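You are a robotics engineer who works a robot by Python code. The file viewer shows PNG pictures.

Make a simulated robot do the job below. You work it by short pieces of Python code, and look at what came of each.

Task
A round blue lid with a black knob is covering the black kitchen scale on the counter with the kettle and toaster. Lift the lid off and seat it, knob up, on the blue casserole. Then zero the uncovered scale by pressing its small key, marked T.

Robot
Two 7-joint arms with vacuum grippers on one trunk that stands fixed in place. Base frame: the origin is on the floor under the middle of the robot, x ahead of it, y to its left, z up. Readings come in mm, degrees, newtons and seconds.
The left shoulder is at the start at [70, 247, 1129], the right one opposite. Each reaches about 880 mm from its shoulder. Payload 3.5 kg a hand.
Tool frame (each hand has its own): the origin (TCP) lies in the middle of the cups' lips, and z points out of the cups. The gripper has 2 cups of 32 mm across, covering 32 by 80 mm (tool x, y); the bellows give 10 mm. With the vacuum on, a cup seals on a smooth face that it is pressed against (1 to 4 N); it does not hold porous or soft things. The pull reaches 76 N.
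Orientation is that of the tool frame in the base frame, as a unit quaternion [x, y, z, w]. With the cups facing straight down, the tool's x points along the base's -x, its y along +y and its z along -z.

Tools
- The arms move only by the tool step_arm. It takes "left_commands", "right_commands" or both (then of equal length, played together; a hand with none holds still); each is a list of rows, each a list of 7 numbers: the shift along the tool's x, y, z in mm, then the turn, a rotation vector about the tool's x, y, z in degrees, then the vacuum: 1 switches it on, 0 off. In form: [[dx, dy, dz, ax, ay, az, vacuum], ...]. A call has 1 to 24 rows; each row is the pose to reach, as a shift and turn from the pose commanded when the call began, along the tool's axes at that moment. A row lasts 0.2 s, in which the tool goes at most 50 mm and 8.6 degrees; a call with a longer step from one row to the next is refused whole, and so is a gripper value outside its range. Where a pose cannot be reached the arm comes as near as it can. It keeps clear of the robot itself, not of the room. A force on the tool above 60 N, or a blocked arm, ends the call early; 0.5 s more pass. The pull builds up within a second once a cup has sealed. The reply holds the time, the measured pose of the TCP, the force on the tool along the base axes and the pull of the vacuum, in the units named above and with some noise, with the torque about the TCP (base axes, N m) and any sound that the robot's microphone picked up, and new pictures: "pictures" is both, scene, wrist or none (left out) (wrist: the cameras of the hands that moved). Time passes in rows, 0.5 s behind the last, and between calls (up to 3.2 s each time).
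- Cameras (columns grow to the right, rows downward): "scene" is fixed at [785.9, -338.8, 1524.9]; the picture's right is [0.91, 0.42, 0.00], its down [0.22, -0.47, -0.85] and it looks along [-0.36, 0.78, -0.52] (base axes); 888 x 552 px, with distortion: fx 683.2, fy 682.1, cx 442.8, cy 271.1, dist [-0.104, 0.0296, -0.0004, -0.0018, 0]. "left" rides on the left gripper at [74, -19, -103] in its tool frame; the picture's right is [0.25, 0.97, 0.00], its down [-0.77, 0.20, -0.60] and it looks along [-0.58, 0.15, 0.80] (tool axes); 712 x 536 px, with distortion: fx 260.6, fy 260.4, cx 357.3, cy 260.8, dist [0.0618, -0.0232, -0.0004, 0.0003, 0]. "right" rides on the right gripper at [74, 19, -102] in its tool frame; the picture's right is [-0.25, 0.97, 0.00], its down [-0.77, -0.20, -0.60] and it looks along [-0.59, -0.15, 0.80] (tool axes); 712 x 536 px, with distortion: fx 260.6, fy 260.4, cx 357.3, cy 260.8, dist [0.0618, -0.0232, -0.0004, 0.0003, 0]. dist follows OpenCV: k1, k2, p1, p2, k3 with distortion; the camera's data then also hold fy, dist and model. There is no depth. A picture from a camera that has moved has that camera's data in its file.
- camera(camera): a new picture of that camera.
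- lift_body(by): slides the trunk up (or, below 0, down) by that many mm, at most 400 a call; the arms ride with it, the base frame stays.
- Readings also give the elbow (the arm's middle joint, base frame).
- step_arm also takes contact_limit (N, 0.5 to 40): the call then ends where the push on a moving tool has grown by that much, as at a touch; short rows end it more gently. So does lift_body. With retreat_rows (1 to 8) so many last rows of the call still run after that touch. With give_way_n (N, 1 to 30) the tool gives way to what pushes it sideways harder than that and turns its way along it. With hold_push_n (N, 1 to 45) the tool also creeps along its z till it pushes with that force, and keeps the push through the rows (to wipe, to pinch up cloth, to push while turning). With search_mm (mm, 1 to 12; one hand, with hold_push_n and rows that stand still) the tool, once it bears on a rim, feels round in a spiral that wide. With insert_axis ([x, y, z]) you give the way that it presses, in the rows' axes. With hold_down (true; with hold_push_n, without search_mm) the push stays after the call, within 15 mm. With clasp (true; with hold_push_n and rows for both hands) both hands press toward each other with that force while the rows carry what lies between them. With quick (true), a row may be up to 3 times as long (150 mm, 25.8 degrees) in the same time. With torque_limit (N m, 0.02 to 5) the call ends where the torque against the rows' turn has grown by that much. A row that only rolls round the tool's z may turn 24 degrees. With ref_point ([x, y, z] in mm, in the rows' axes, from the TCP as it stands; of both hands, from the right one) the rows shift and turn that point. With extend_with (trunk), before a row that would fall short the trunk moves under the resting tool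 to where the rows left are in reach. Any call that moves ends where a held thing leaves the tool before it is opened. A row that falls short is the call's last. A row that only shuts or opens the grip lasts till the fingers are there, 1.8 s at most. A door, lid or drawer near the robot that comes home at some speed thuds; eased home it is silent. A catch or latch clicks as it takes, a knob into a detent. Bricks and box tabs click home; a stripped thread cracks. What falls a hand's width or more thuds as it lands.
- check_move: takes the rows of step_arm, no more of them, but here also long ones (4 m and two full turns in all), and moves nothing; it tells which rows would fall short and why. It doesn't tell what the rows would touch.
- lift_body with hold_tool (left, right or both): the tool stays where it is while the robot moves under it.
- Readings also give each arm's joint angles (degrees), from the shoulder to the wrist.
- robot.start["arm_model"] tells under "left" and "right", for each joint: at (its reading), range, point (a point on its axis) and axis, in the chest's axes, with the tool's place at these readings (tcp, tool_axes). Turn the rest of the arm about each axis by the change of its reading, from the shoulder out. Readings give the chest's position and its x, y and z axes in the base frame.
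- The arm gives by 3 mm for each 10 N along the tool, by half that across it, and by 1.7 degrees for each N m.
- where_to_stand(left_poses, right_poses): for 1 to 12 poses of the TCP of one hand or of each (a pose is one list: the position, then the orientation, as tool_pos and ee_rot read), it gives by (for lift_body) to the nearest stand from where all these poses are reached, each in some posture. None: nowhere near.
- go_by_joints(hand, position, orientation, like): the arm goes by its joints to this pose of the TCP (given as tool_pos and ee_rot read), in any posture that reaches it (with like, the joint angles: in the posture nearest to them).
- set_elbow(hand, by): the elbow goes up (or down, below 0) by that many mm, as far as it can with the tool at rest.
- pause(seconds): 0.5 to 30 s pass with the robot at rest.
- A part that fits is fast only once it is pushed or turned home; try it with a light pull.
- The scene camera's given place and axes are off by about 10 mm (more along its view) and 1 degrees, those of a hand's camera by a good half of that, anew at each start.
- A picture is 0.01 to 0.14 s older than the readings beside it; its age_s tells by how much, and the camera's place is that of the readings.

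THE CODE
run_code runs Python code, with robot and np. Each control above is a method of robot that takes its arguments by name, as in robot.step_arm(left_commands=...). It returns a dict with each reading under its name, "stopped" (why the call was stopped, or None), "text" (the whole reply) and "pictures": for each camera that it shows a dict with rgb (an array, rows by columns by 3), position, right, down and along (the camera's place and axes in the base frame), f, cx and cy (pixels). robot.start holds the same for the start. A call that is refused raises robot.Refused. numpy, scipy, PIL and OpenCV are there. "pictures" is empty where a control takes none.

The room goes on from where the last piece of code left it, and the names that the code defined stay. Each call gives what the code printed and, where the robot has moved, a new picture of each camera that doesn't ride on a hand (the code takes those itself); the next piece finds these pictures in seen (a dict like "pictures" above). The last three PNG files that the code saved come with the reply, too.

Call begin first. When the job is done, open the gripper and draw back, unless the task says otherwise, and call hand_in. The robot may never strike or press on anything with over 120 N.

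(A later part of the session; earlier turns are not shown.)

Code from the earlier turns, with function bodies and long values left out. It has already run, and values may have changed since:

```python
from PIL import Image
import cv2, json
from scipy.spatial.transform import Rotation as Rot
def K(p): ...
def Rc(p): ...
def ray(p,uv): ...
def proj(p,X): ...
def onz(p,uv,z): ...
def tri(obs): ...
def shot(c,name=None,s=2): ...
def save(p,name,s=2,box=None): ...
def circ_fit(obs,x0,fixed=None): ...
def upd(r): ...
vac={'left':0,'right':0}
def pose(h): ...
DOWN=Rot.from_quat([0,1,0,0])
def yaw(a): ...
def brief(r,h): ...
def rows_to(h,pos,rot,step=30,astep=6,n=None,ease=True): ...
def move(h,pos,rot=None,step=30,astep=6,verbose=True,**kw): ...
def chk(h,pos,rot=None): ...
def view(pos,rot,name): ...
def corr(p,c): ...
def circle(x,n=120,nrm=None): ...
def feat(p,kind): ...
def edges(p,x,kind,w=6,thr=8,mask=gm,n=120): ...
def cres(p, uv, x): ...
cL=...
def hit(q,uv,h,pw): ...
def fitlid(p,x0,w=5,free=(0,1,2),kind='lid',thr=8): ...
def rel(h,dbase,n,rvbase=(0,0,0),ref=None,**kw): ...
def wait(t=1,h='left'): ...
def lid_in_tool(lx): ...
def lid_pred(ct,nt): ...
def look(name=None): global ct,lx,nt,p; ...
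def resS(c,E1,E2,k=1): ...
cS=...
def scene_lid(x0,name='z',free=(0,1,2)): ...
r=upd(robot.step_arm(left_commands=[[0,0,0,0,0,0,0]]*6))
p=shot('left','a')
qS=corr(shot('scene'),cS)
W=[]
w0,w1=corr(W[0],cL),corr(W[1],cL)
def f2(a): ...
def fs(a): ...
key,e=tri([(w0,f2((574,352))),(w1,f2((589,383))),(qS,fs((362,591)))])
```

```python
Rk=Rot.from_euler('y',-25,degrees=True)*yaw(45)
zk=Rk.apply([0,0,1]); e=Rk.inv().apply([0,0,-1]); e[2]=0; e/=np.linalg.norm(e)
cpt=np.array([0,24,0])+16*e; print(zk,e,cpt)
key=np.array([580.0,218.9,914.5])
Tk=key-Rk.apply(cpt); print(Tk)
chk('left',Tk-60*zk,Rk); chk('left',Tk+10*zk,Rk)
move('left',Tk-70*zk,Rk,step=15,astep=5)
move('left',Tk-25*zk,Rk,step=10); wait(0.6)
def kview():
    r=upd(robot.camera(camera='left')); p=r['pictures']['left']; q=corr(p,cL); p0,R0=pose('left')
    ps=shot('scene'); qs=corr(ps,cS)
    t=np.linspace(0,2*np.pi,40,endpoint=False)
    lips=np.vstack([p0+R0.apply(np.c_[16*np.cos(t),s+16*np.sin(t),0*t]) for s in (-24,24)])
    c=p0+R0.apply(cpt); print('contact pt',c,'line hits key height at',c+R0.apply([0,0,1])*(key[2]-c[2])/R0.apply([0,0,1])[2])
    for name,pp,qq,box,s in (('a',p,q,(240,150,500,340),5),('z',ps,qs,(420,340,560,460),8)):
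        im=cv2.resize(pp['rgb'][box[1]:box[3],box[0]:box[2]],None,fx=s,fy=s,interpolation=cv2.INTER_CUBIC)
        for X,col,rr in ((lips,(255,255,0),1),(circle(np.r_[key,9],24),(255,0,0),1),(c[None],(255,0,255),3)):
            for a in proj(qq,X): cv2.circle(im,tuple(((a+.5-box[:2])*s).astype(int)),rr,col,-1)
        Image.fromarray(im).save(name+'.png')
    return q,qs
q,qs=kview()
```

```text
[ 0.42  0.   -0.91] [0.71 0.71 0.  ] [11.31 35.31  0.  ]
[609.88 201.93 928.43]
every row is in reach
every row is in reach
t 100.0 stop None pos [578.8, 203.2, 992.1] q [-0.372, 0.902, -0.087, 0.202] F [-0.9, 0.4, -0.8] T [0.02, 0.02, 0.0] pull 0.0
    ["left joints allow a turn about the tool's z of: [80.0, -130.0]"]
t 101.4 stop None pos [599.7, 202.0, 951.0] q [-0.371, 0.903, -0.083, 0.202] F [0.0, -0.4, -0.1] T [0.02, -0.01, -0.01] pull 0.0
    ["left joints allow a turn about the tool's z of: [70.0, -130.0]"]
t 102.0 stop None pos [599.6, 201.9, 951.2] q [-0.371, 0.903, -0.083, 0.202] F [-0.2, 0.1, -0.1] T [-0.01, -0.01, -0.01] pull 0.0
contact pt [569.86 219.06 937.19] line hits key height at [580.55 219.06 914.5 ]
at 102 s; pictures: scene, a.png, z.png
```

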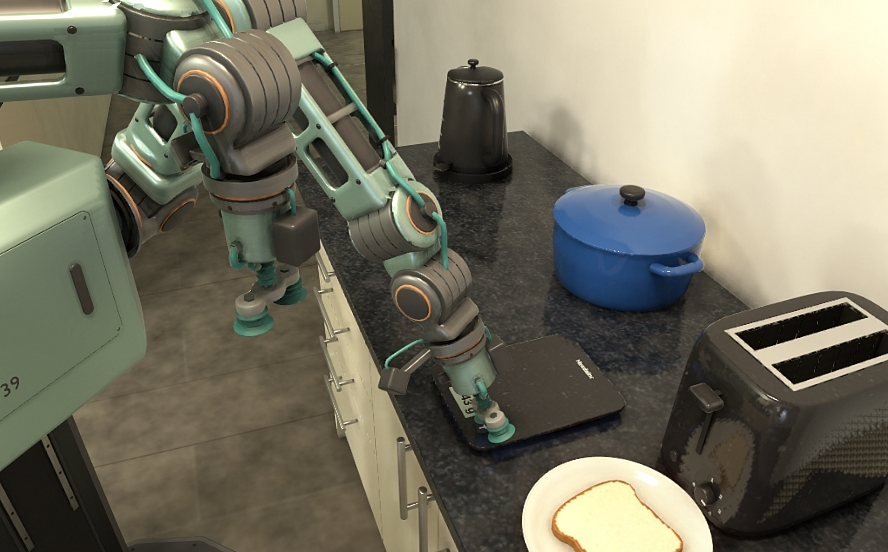

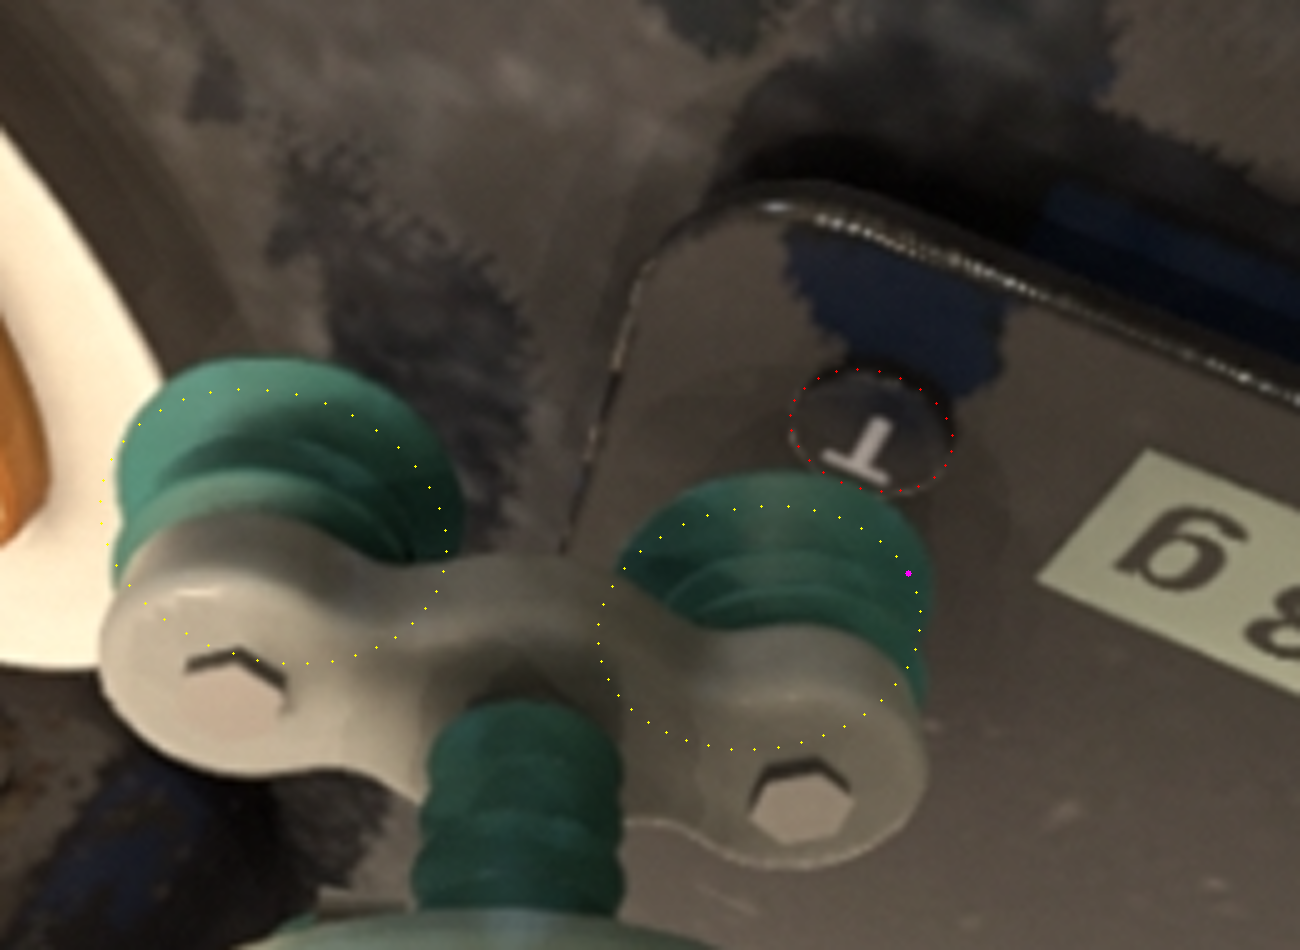

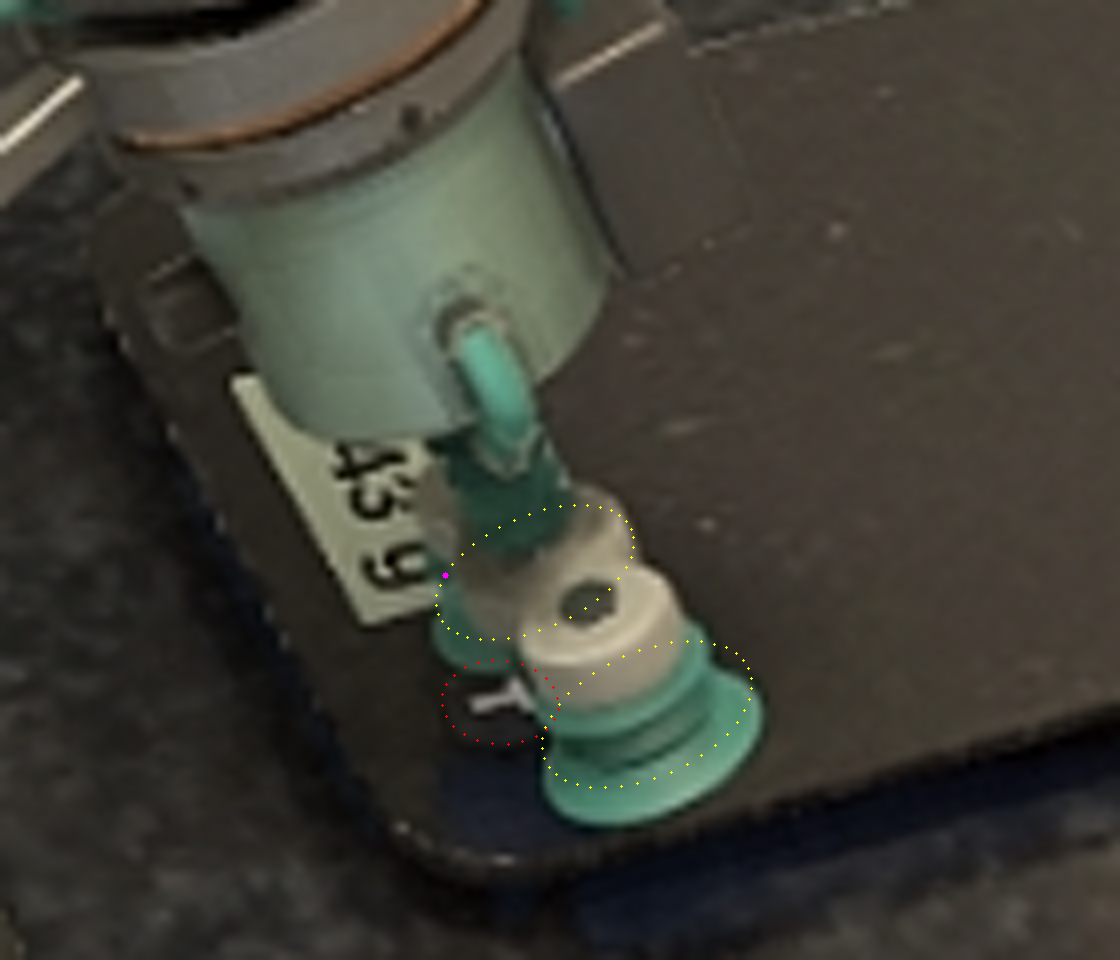

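```python
cpt=np.array([11.31,35.31,5.0])
key=np.array([580.3,218.7,915.0])
Tk=key-Rk.apply(cpt)
p0,R0=pose('left'); d=Tk-7*zk-p0; print(d)
rel('left',d,8,contact_limit=3); wait(0.6)
q,qs=kview()
```

```text
[  5.51  -0.17 -11.39]
t 104.1 stop None pos [604.3, 201.5, 939.3] q [-0.371, 0.903, -0.083, 0.202] F [0.8, -0.2, 0.4] T [0.01, 0.04, -0.01] pull 0.1
    ["left joints allow a turn about the tool's z of: [70.0, -140.0]"]
t 104.7 stop None pos [604.2, 201.5, 939.3] q [-0.371, 0.903, -0.083, 0.202] F [-0.6, 0.6, 0.1] T [0.03, 0.0, -0.03] pull 0.1
contact pt [576.6  218.66 920.77] line hits key height at [579.31 218.66 915.  ]
at 105 s; pictures: scene, a.png, z.png
```

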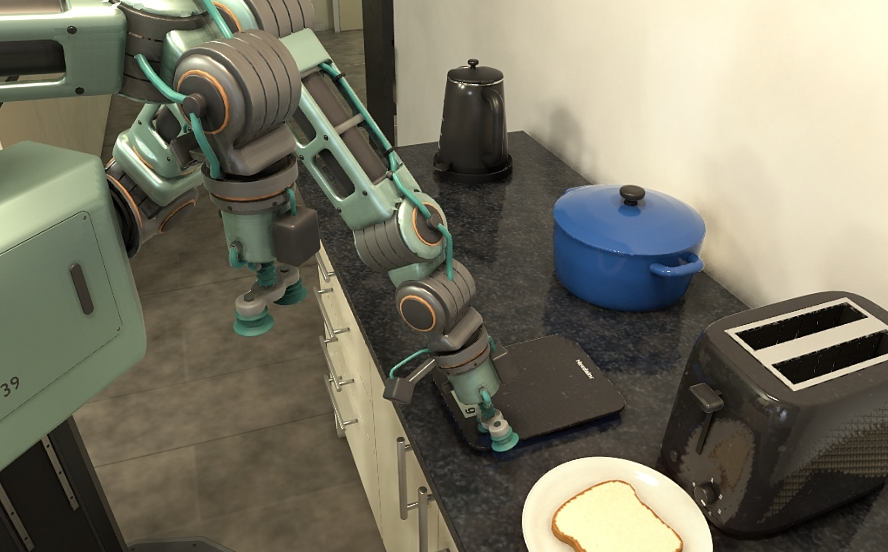

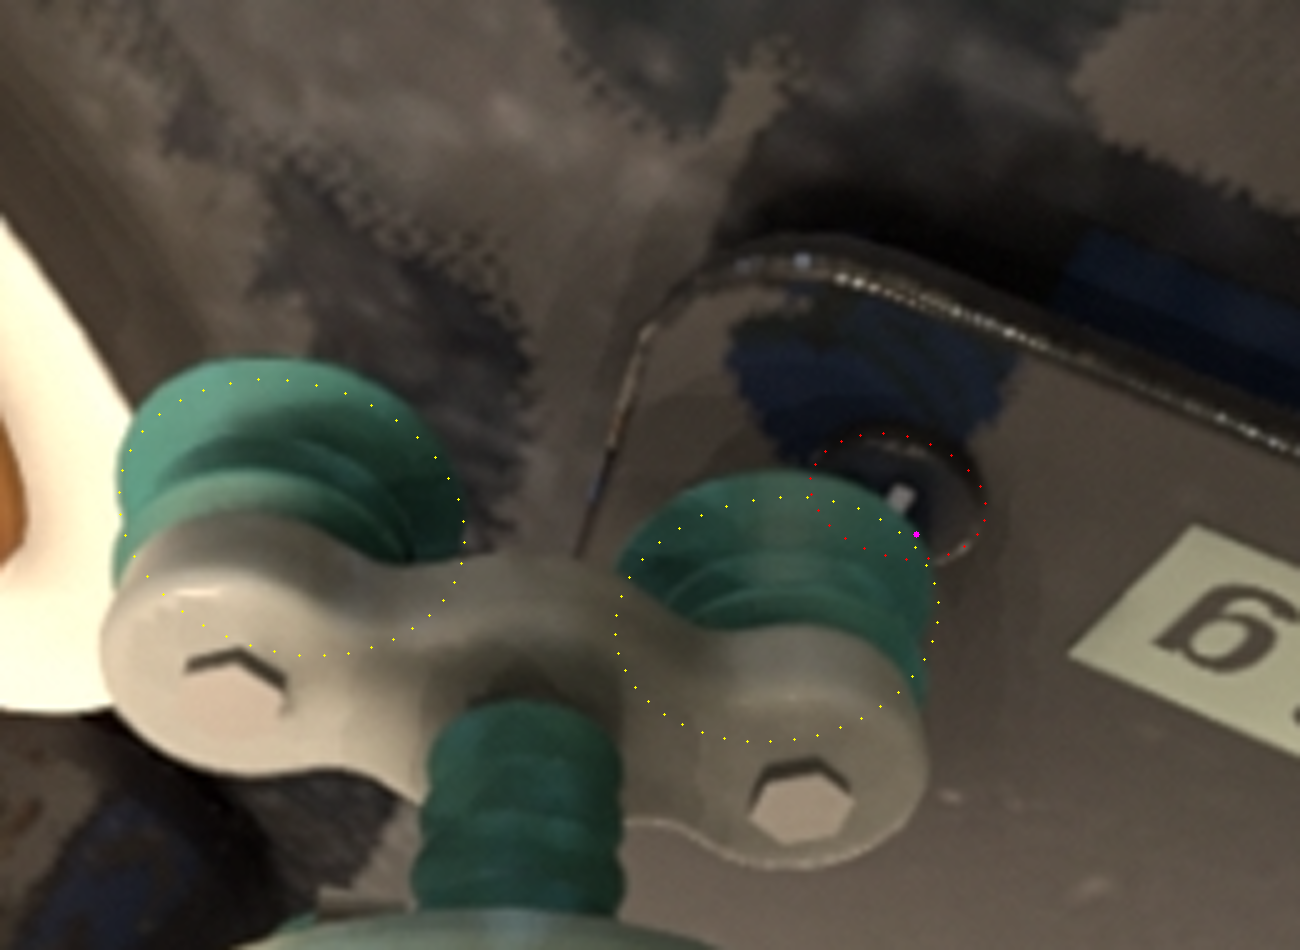

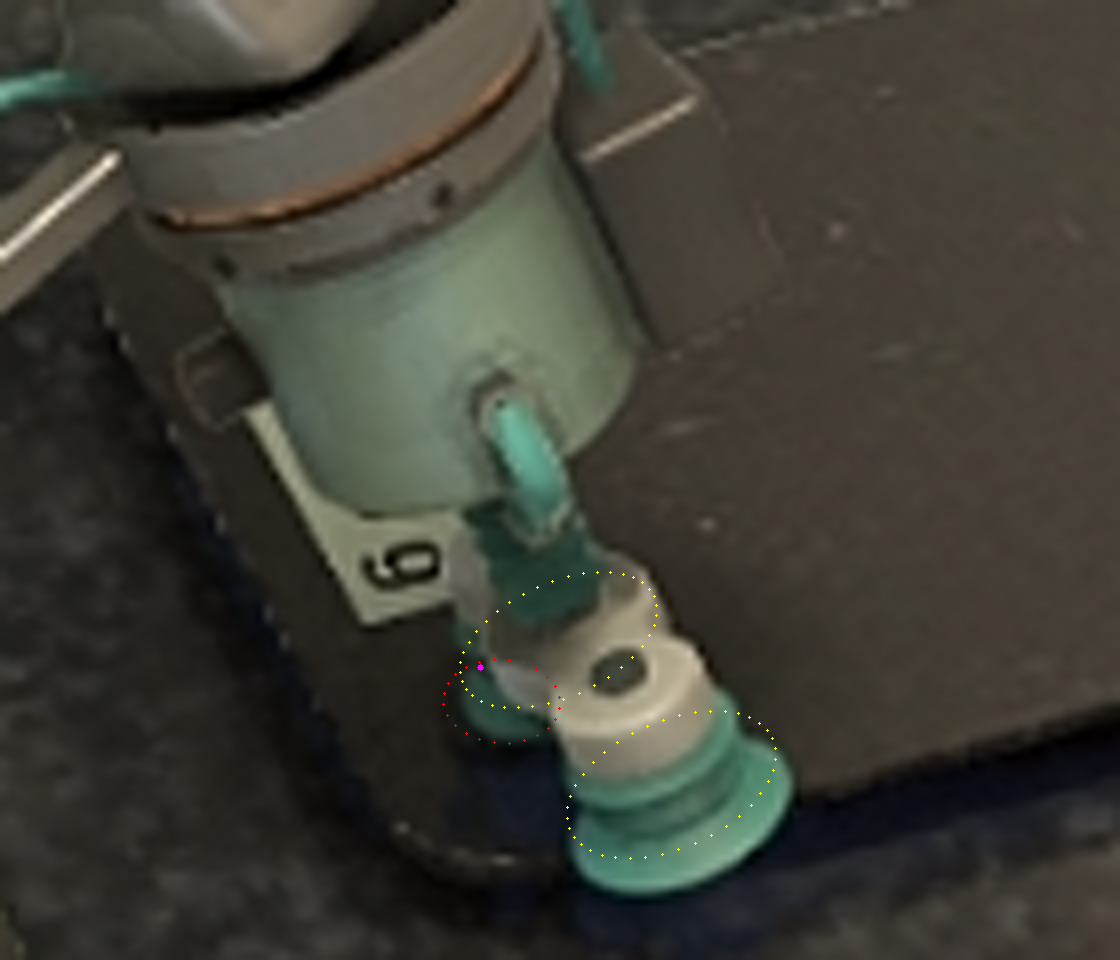

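```python
rows=[[0,0,1.0*(i+1),0,0,0,0] for i in range(18)]+[[0,0,18-8,0,0,0,0],[0,0,18-20,0,0,0,0],[0,0,18-35,0,0,0,0]]
r=upd(robot.step_arm(left_commands=rows,contact_limit=4,retreat_rows=3)); print(r['text'])
wait(2)
p=shot('left','a'); save(shot('scene'),'z',5,(410,310,650,470))
```

```text
time_s: 110.2
left_tool_pos: [598.4, 200.6, 955.7]
left_ee_rot: [-0.371, 0.903, -0.083, 0.202]
left_ft_force: [-0.1, 0.6, 0.4]
left_wrist_torque: [-0.01, 0.01, -0.01]
left_pull: 0.0
left_joint angles: [142.4, -6.1, 2.6, 109.4, -0.4, -7.7, 51.3]
left_elbow: [311.3, 208.1, 1388.3]
right_tool_pos: [459.1, 17.9, 1191.6]
right_ee_rot: [-0.001, 1.0, 0.0, -0.001]
right_ft_force: [0.9, -0.6, -0.1]
right_wrist_torque: [0.01, -0.01, 0.04]
right_pull: 0.1
right_joint angles: [154.2, -4.5, 55.2, 84.5, 55.4, -67.4, 0.0]
right_elbow: [239.2, -189.7, 1439.2]
left joints allow a turn about the tool's z of: [70.0, -130.0]
trunk travel left (down, up): [-624.0, 216.0]
chest position: [-0.6, 0.1, 1129.8]
chest axes: [[1.0, 0.0, -0.0001], [0.0, 1.0, -0.0001], [0.0001, 0.0001, 1.0]]
heard: click
t 112.2 stop None pos [598.5, 200.6, 955.5] q [-0.371, 0.903, -0.083, 0.202] F [-0.1, 0.0, 0.0] T [0.0, -0.03, 0.02] pull 0.1
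at 112 s; pictures: scene, a.png, z.png
```

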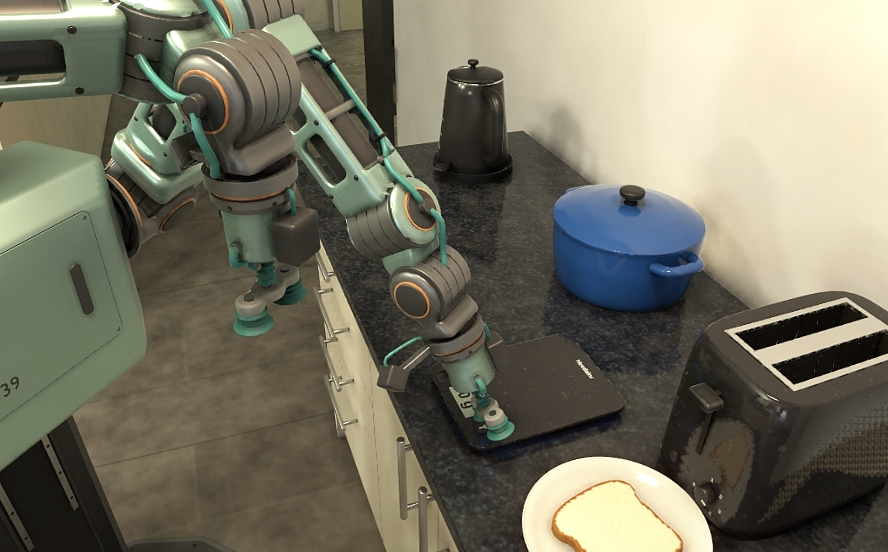

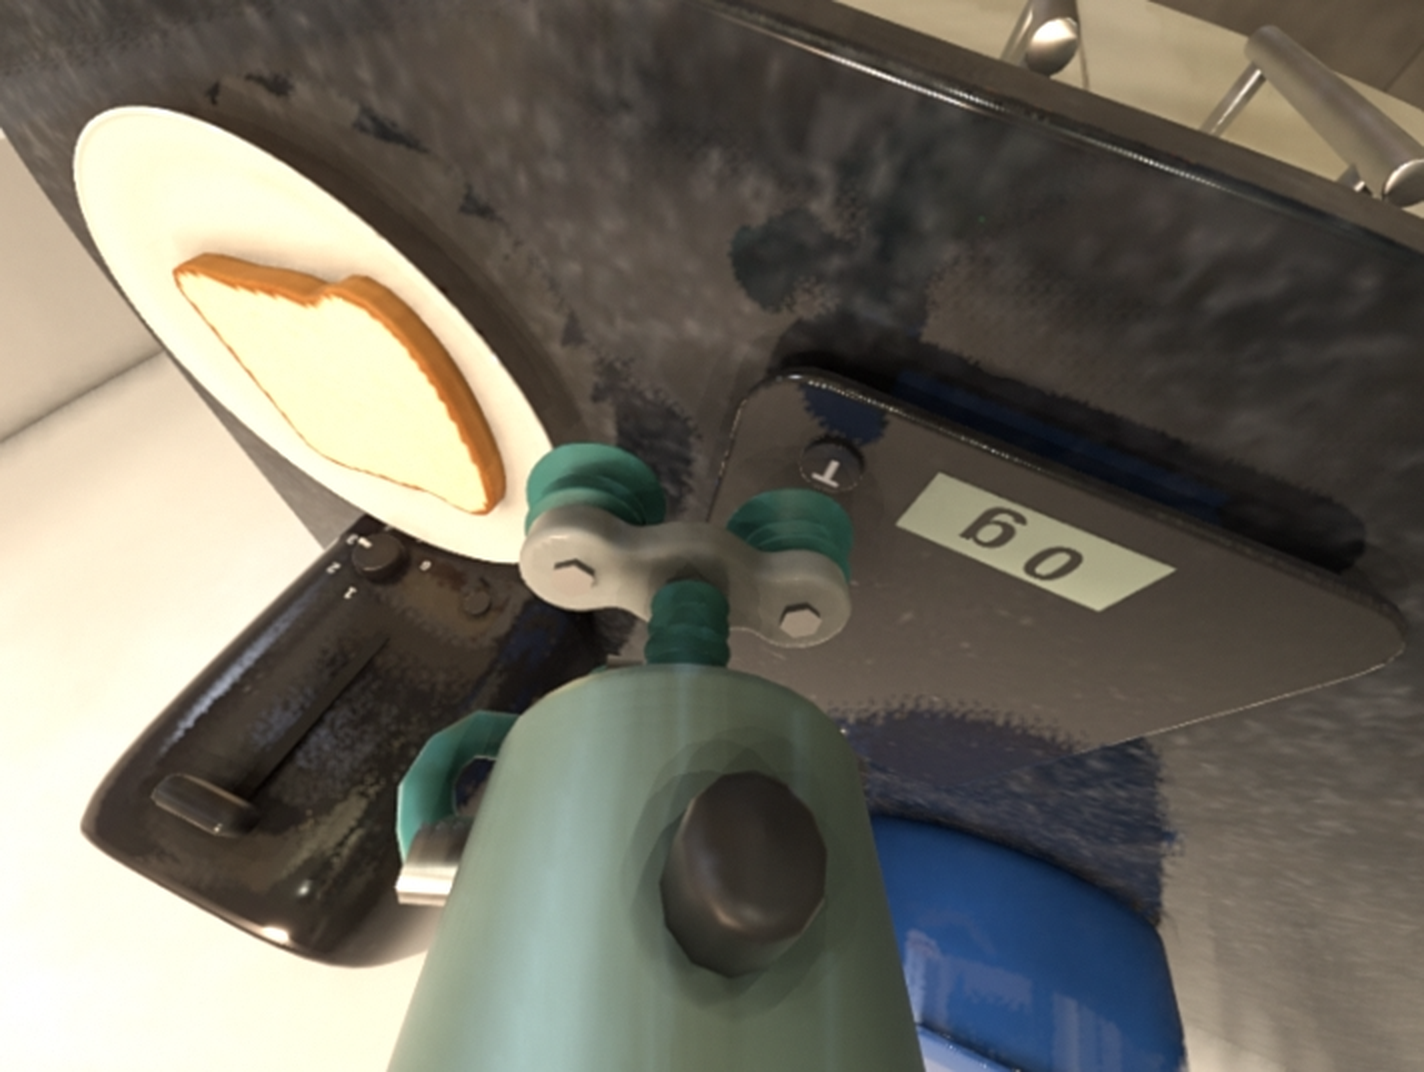

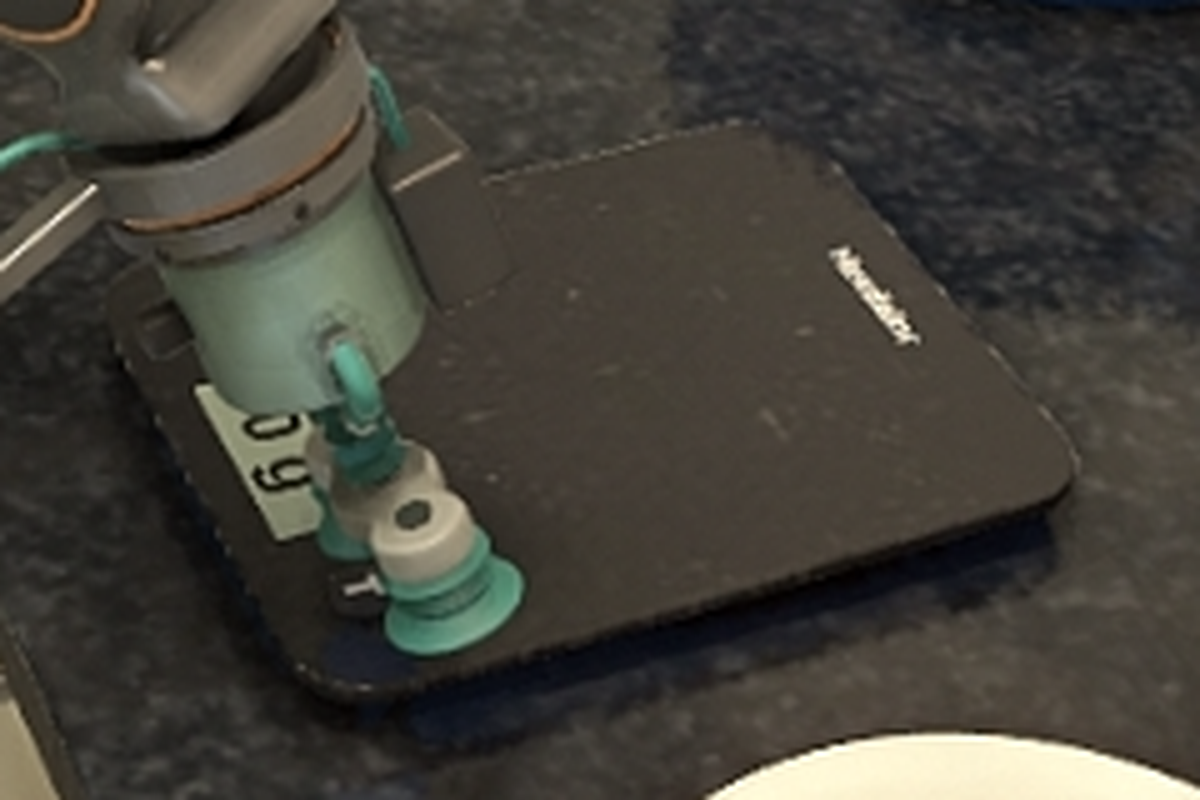

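```python
move('left',[560,290,1080],yaw(30),step=20,astep=5)
move('left',[450,480,1200],DOWN)
wait(3)
ps=shot('scene','s'); save(ps,'z',3,(400,150,760,480)); p=shot('left','a')
print(fitlid(p,[650,670.5,1010,123.52,0,0],free=(0,1,2)))
```

```text
t 114.3 stop None pos [561.1, 290.3, 1078.8] q [-0.26, 0.966, 0.0, -0.005] F [0.0, 0.1, 0.0] T [-0.01, -0.01, -0.01] pull 0.0
    ["left joints allow a turn about the tool's z of: [180.0, -180.0]"]
t 116.7 stop None pos [450.1, 479.7, 1201.6] q [0.0, 1.0, 0.002, 0.001] F [0.0, -0.1, 0.8] T [0.0, 0.0, 0.0] pull 0.1
    ["left joints allow a turn about the tool's z of: [180.0, -250.0]"]
t 119.7 stop None pos [450.2, 480.1, 1201.3] q [-0.001, 1.0, 0.002, 0.001] F [0.2, -0.6, 0.1] T [-0.04, -0.02, 0.03] pull 0.1
(array([ 652.5 ,  672.86, 1008.04,  123.52,    0.  ,    0.  ]), 96, 0.20026914251144637)
at 120 s; pictures: scene, s.png, z.png, a.png
```

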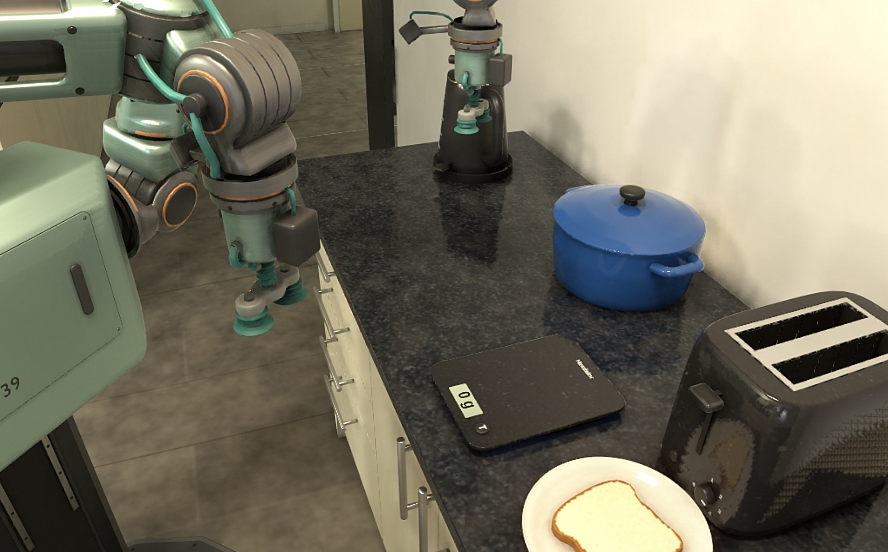

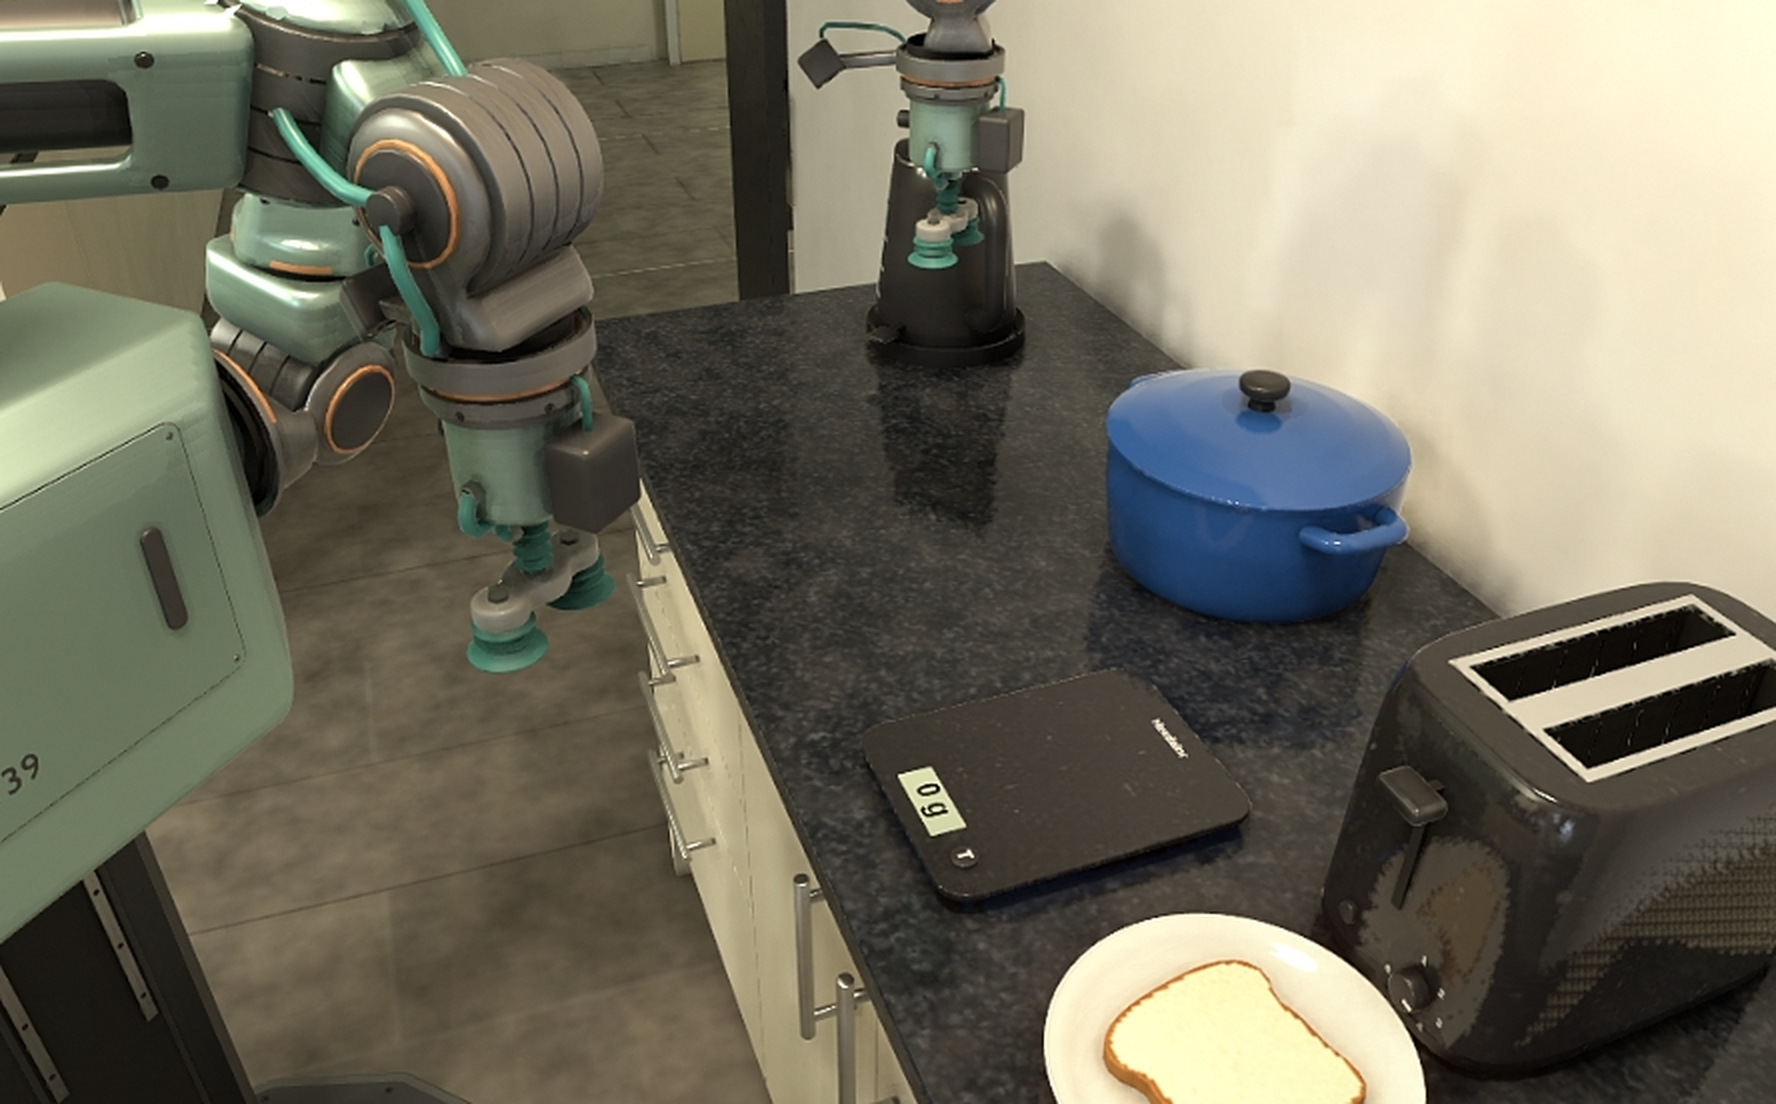

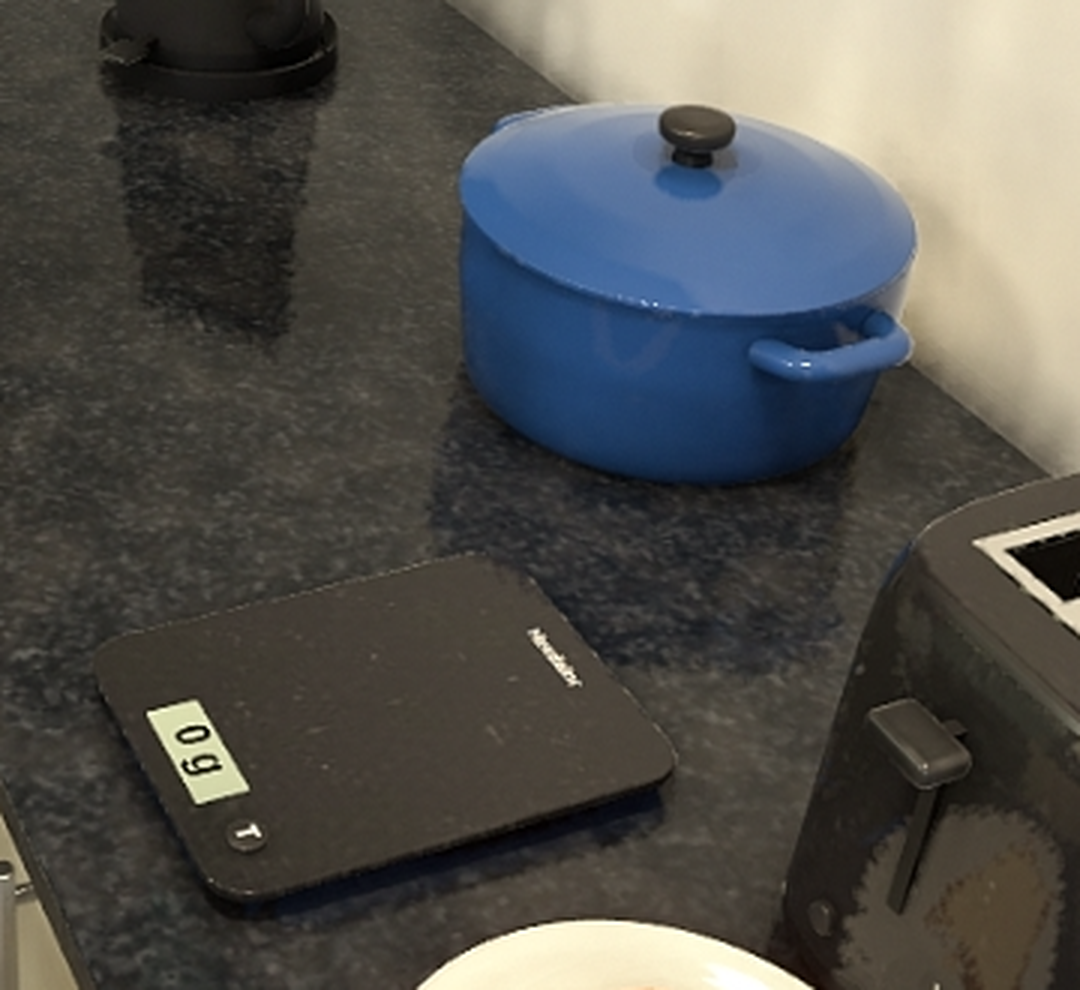

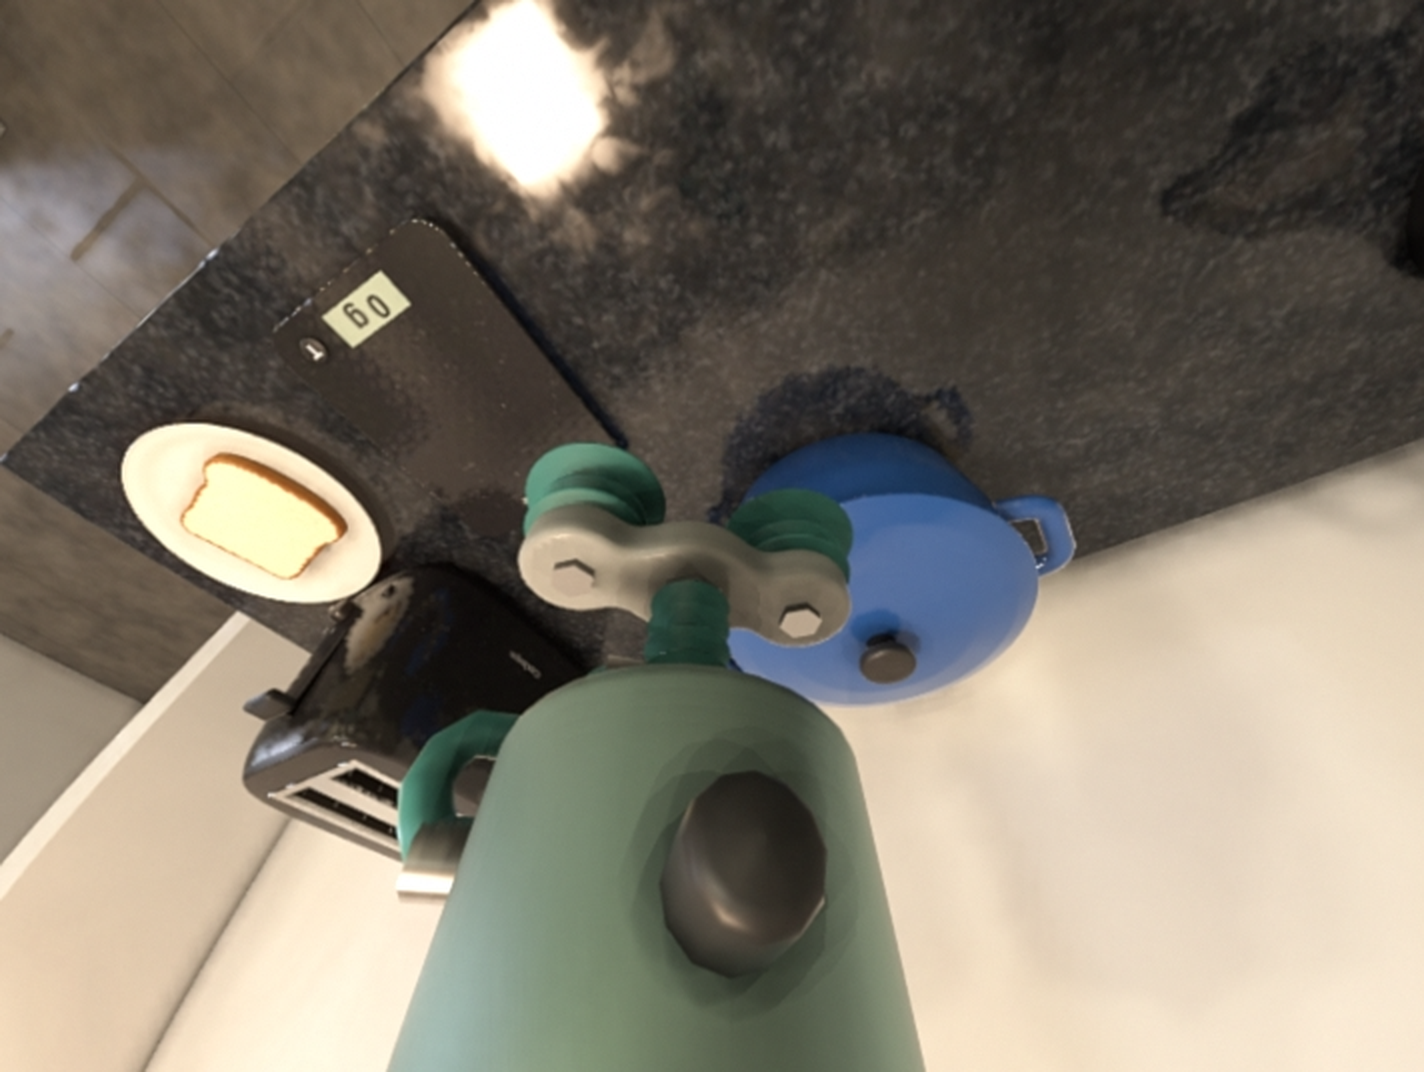

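Request:
hand_in()

```text
Handed in.
```

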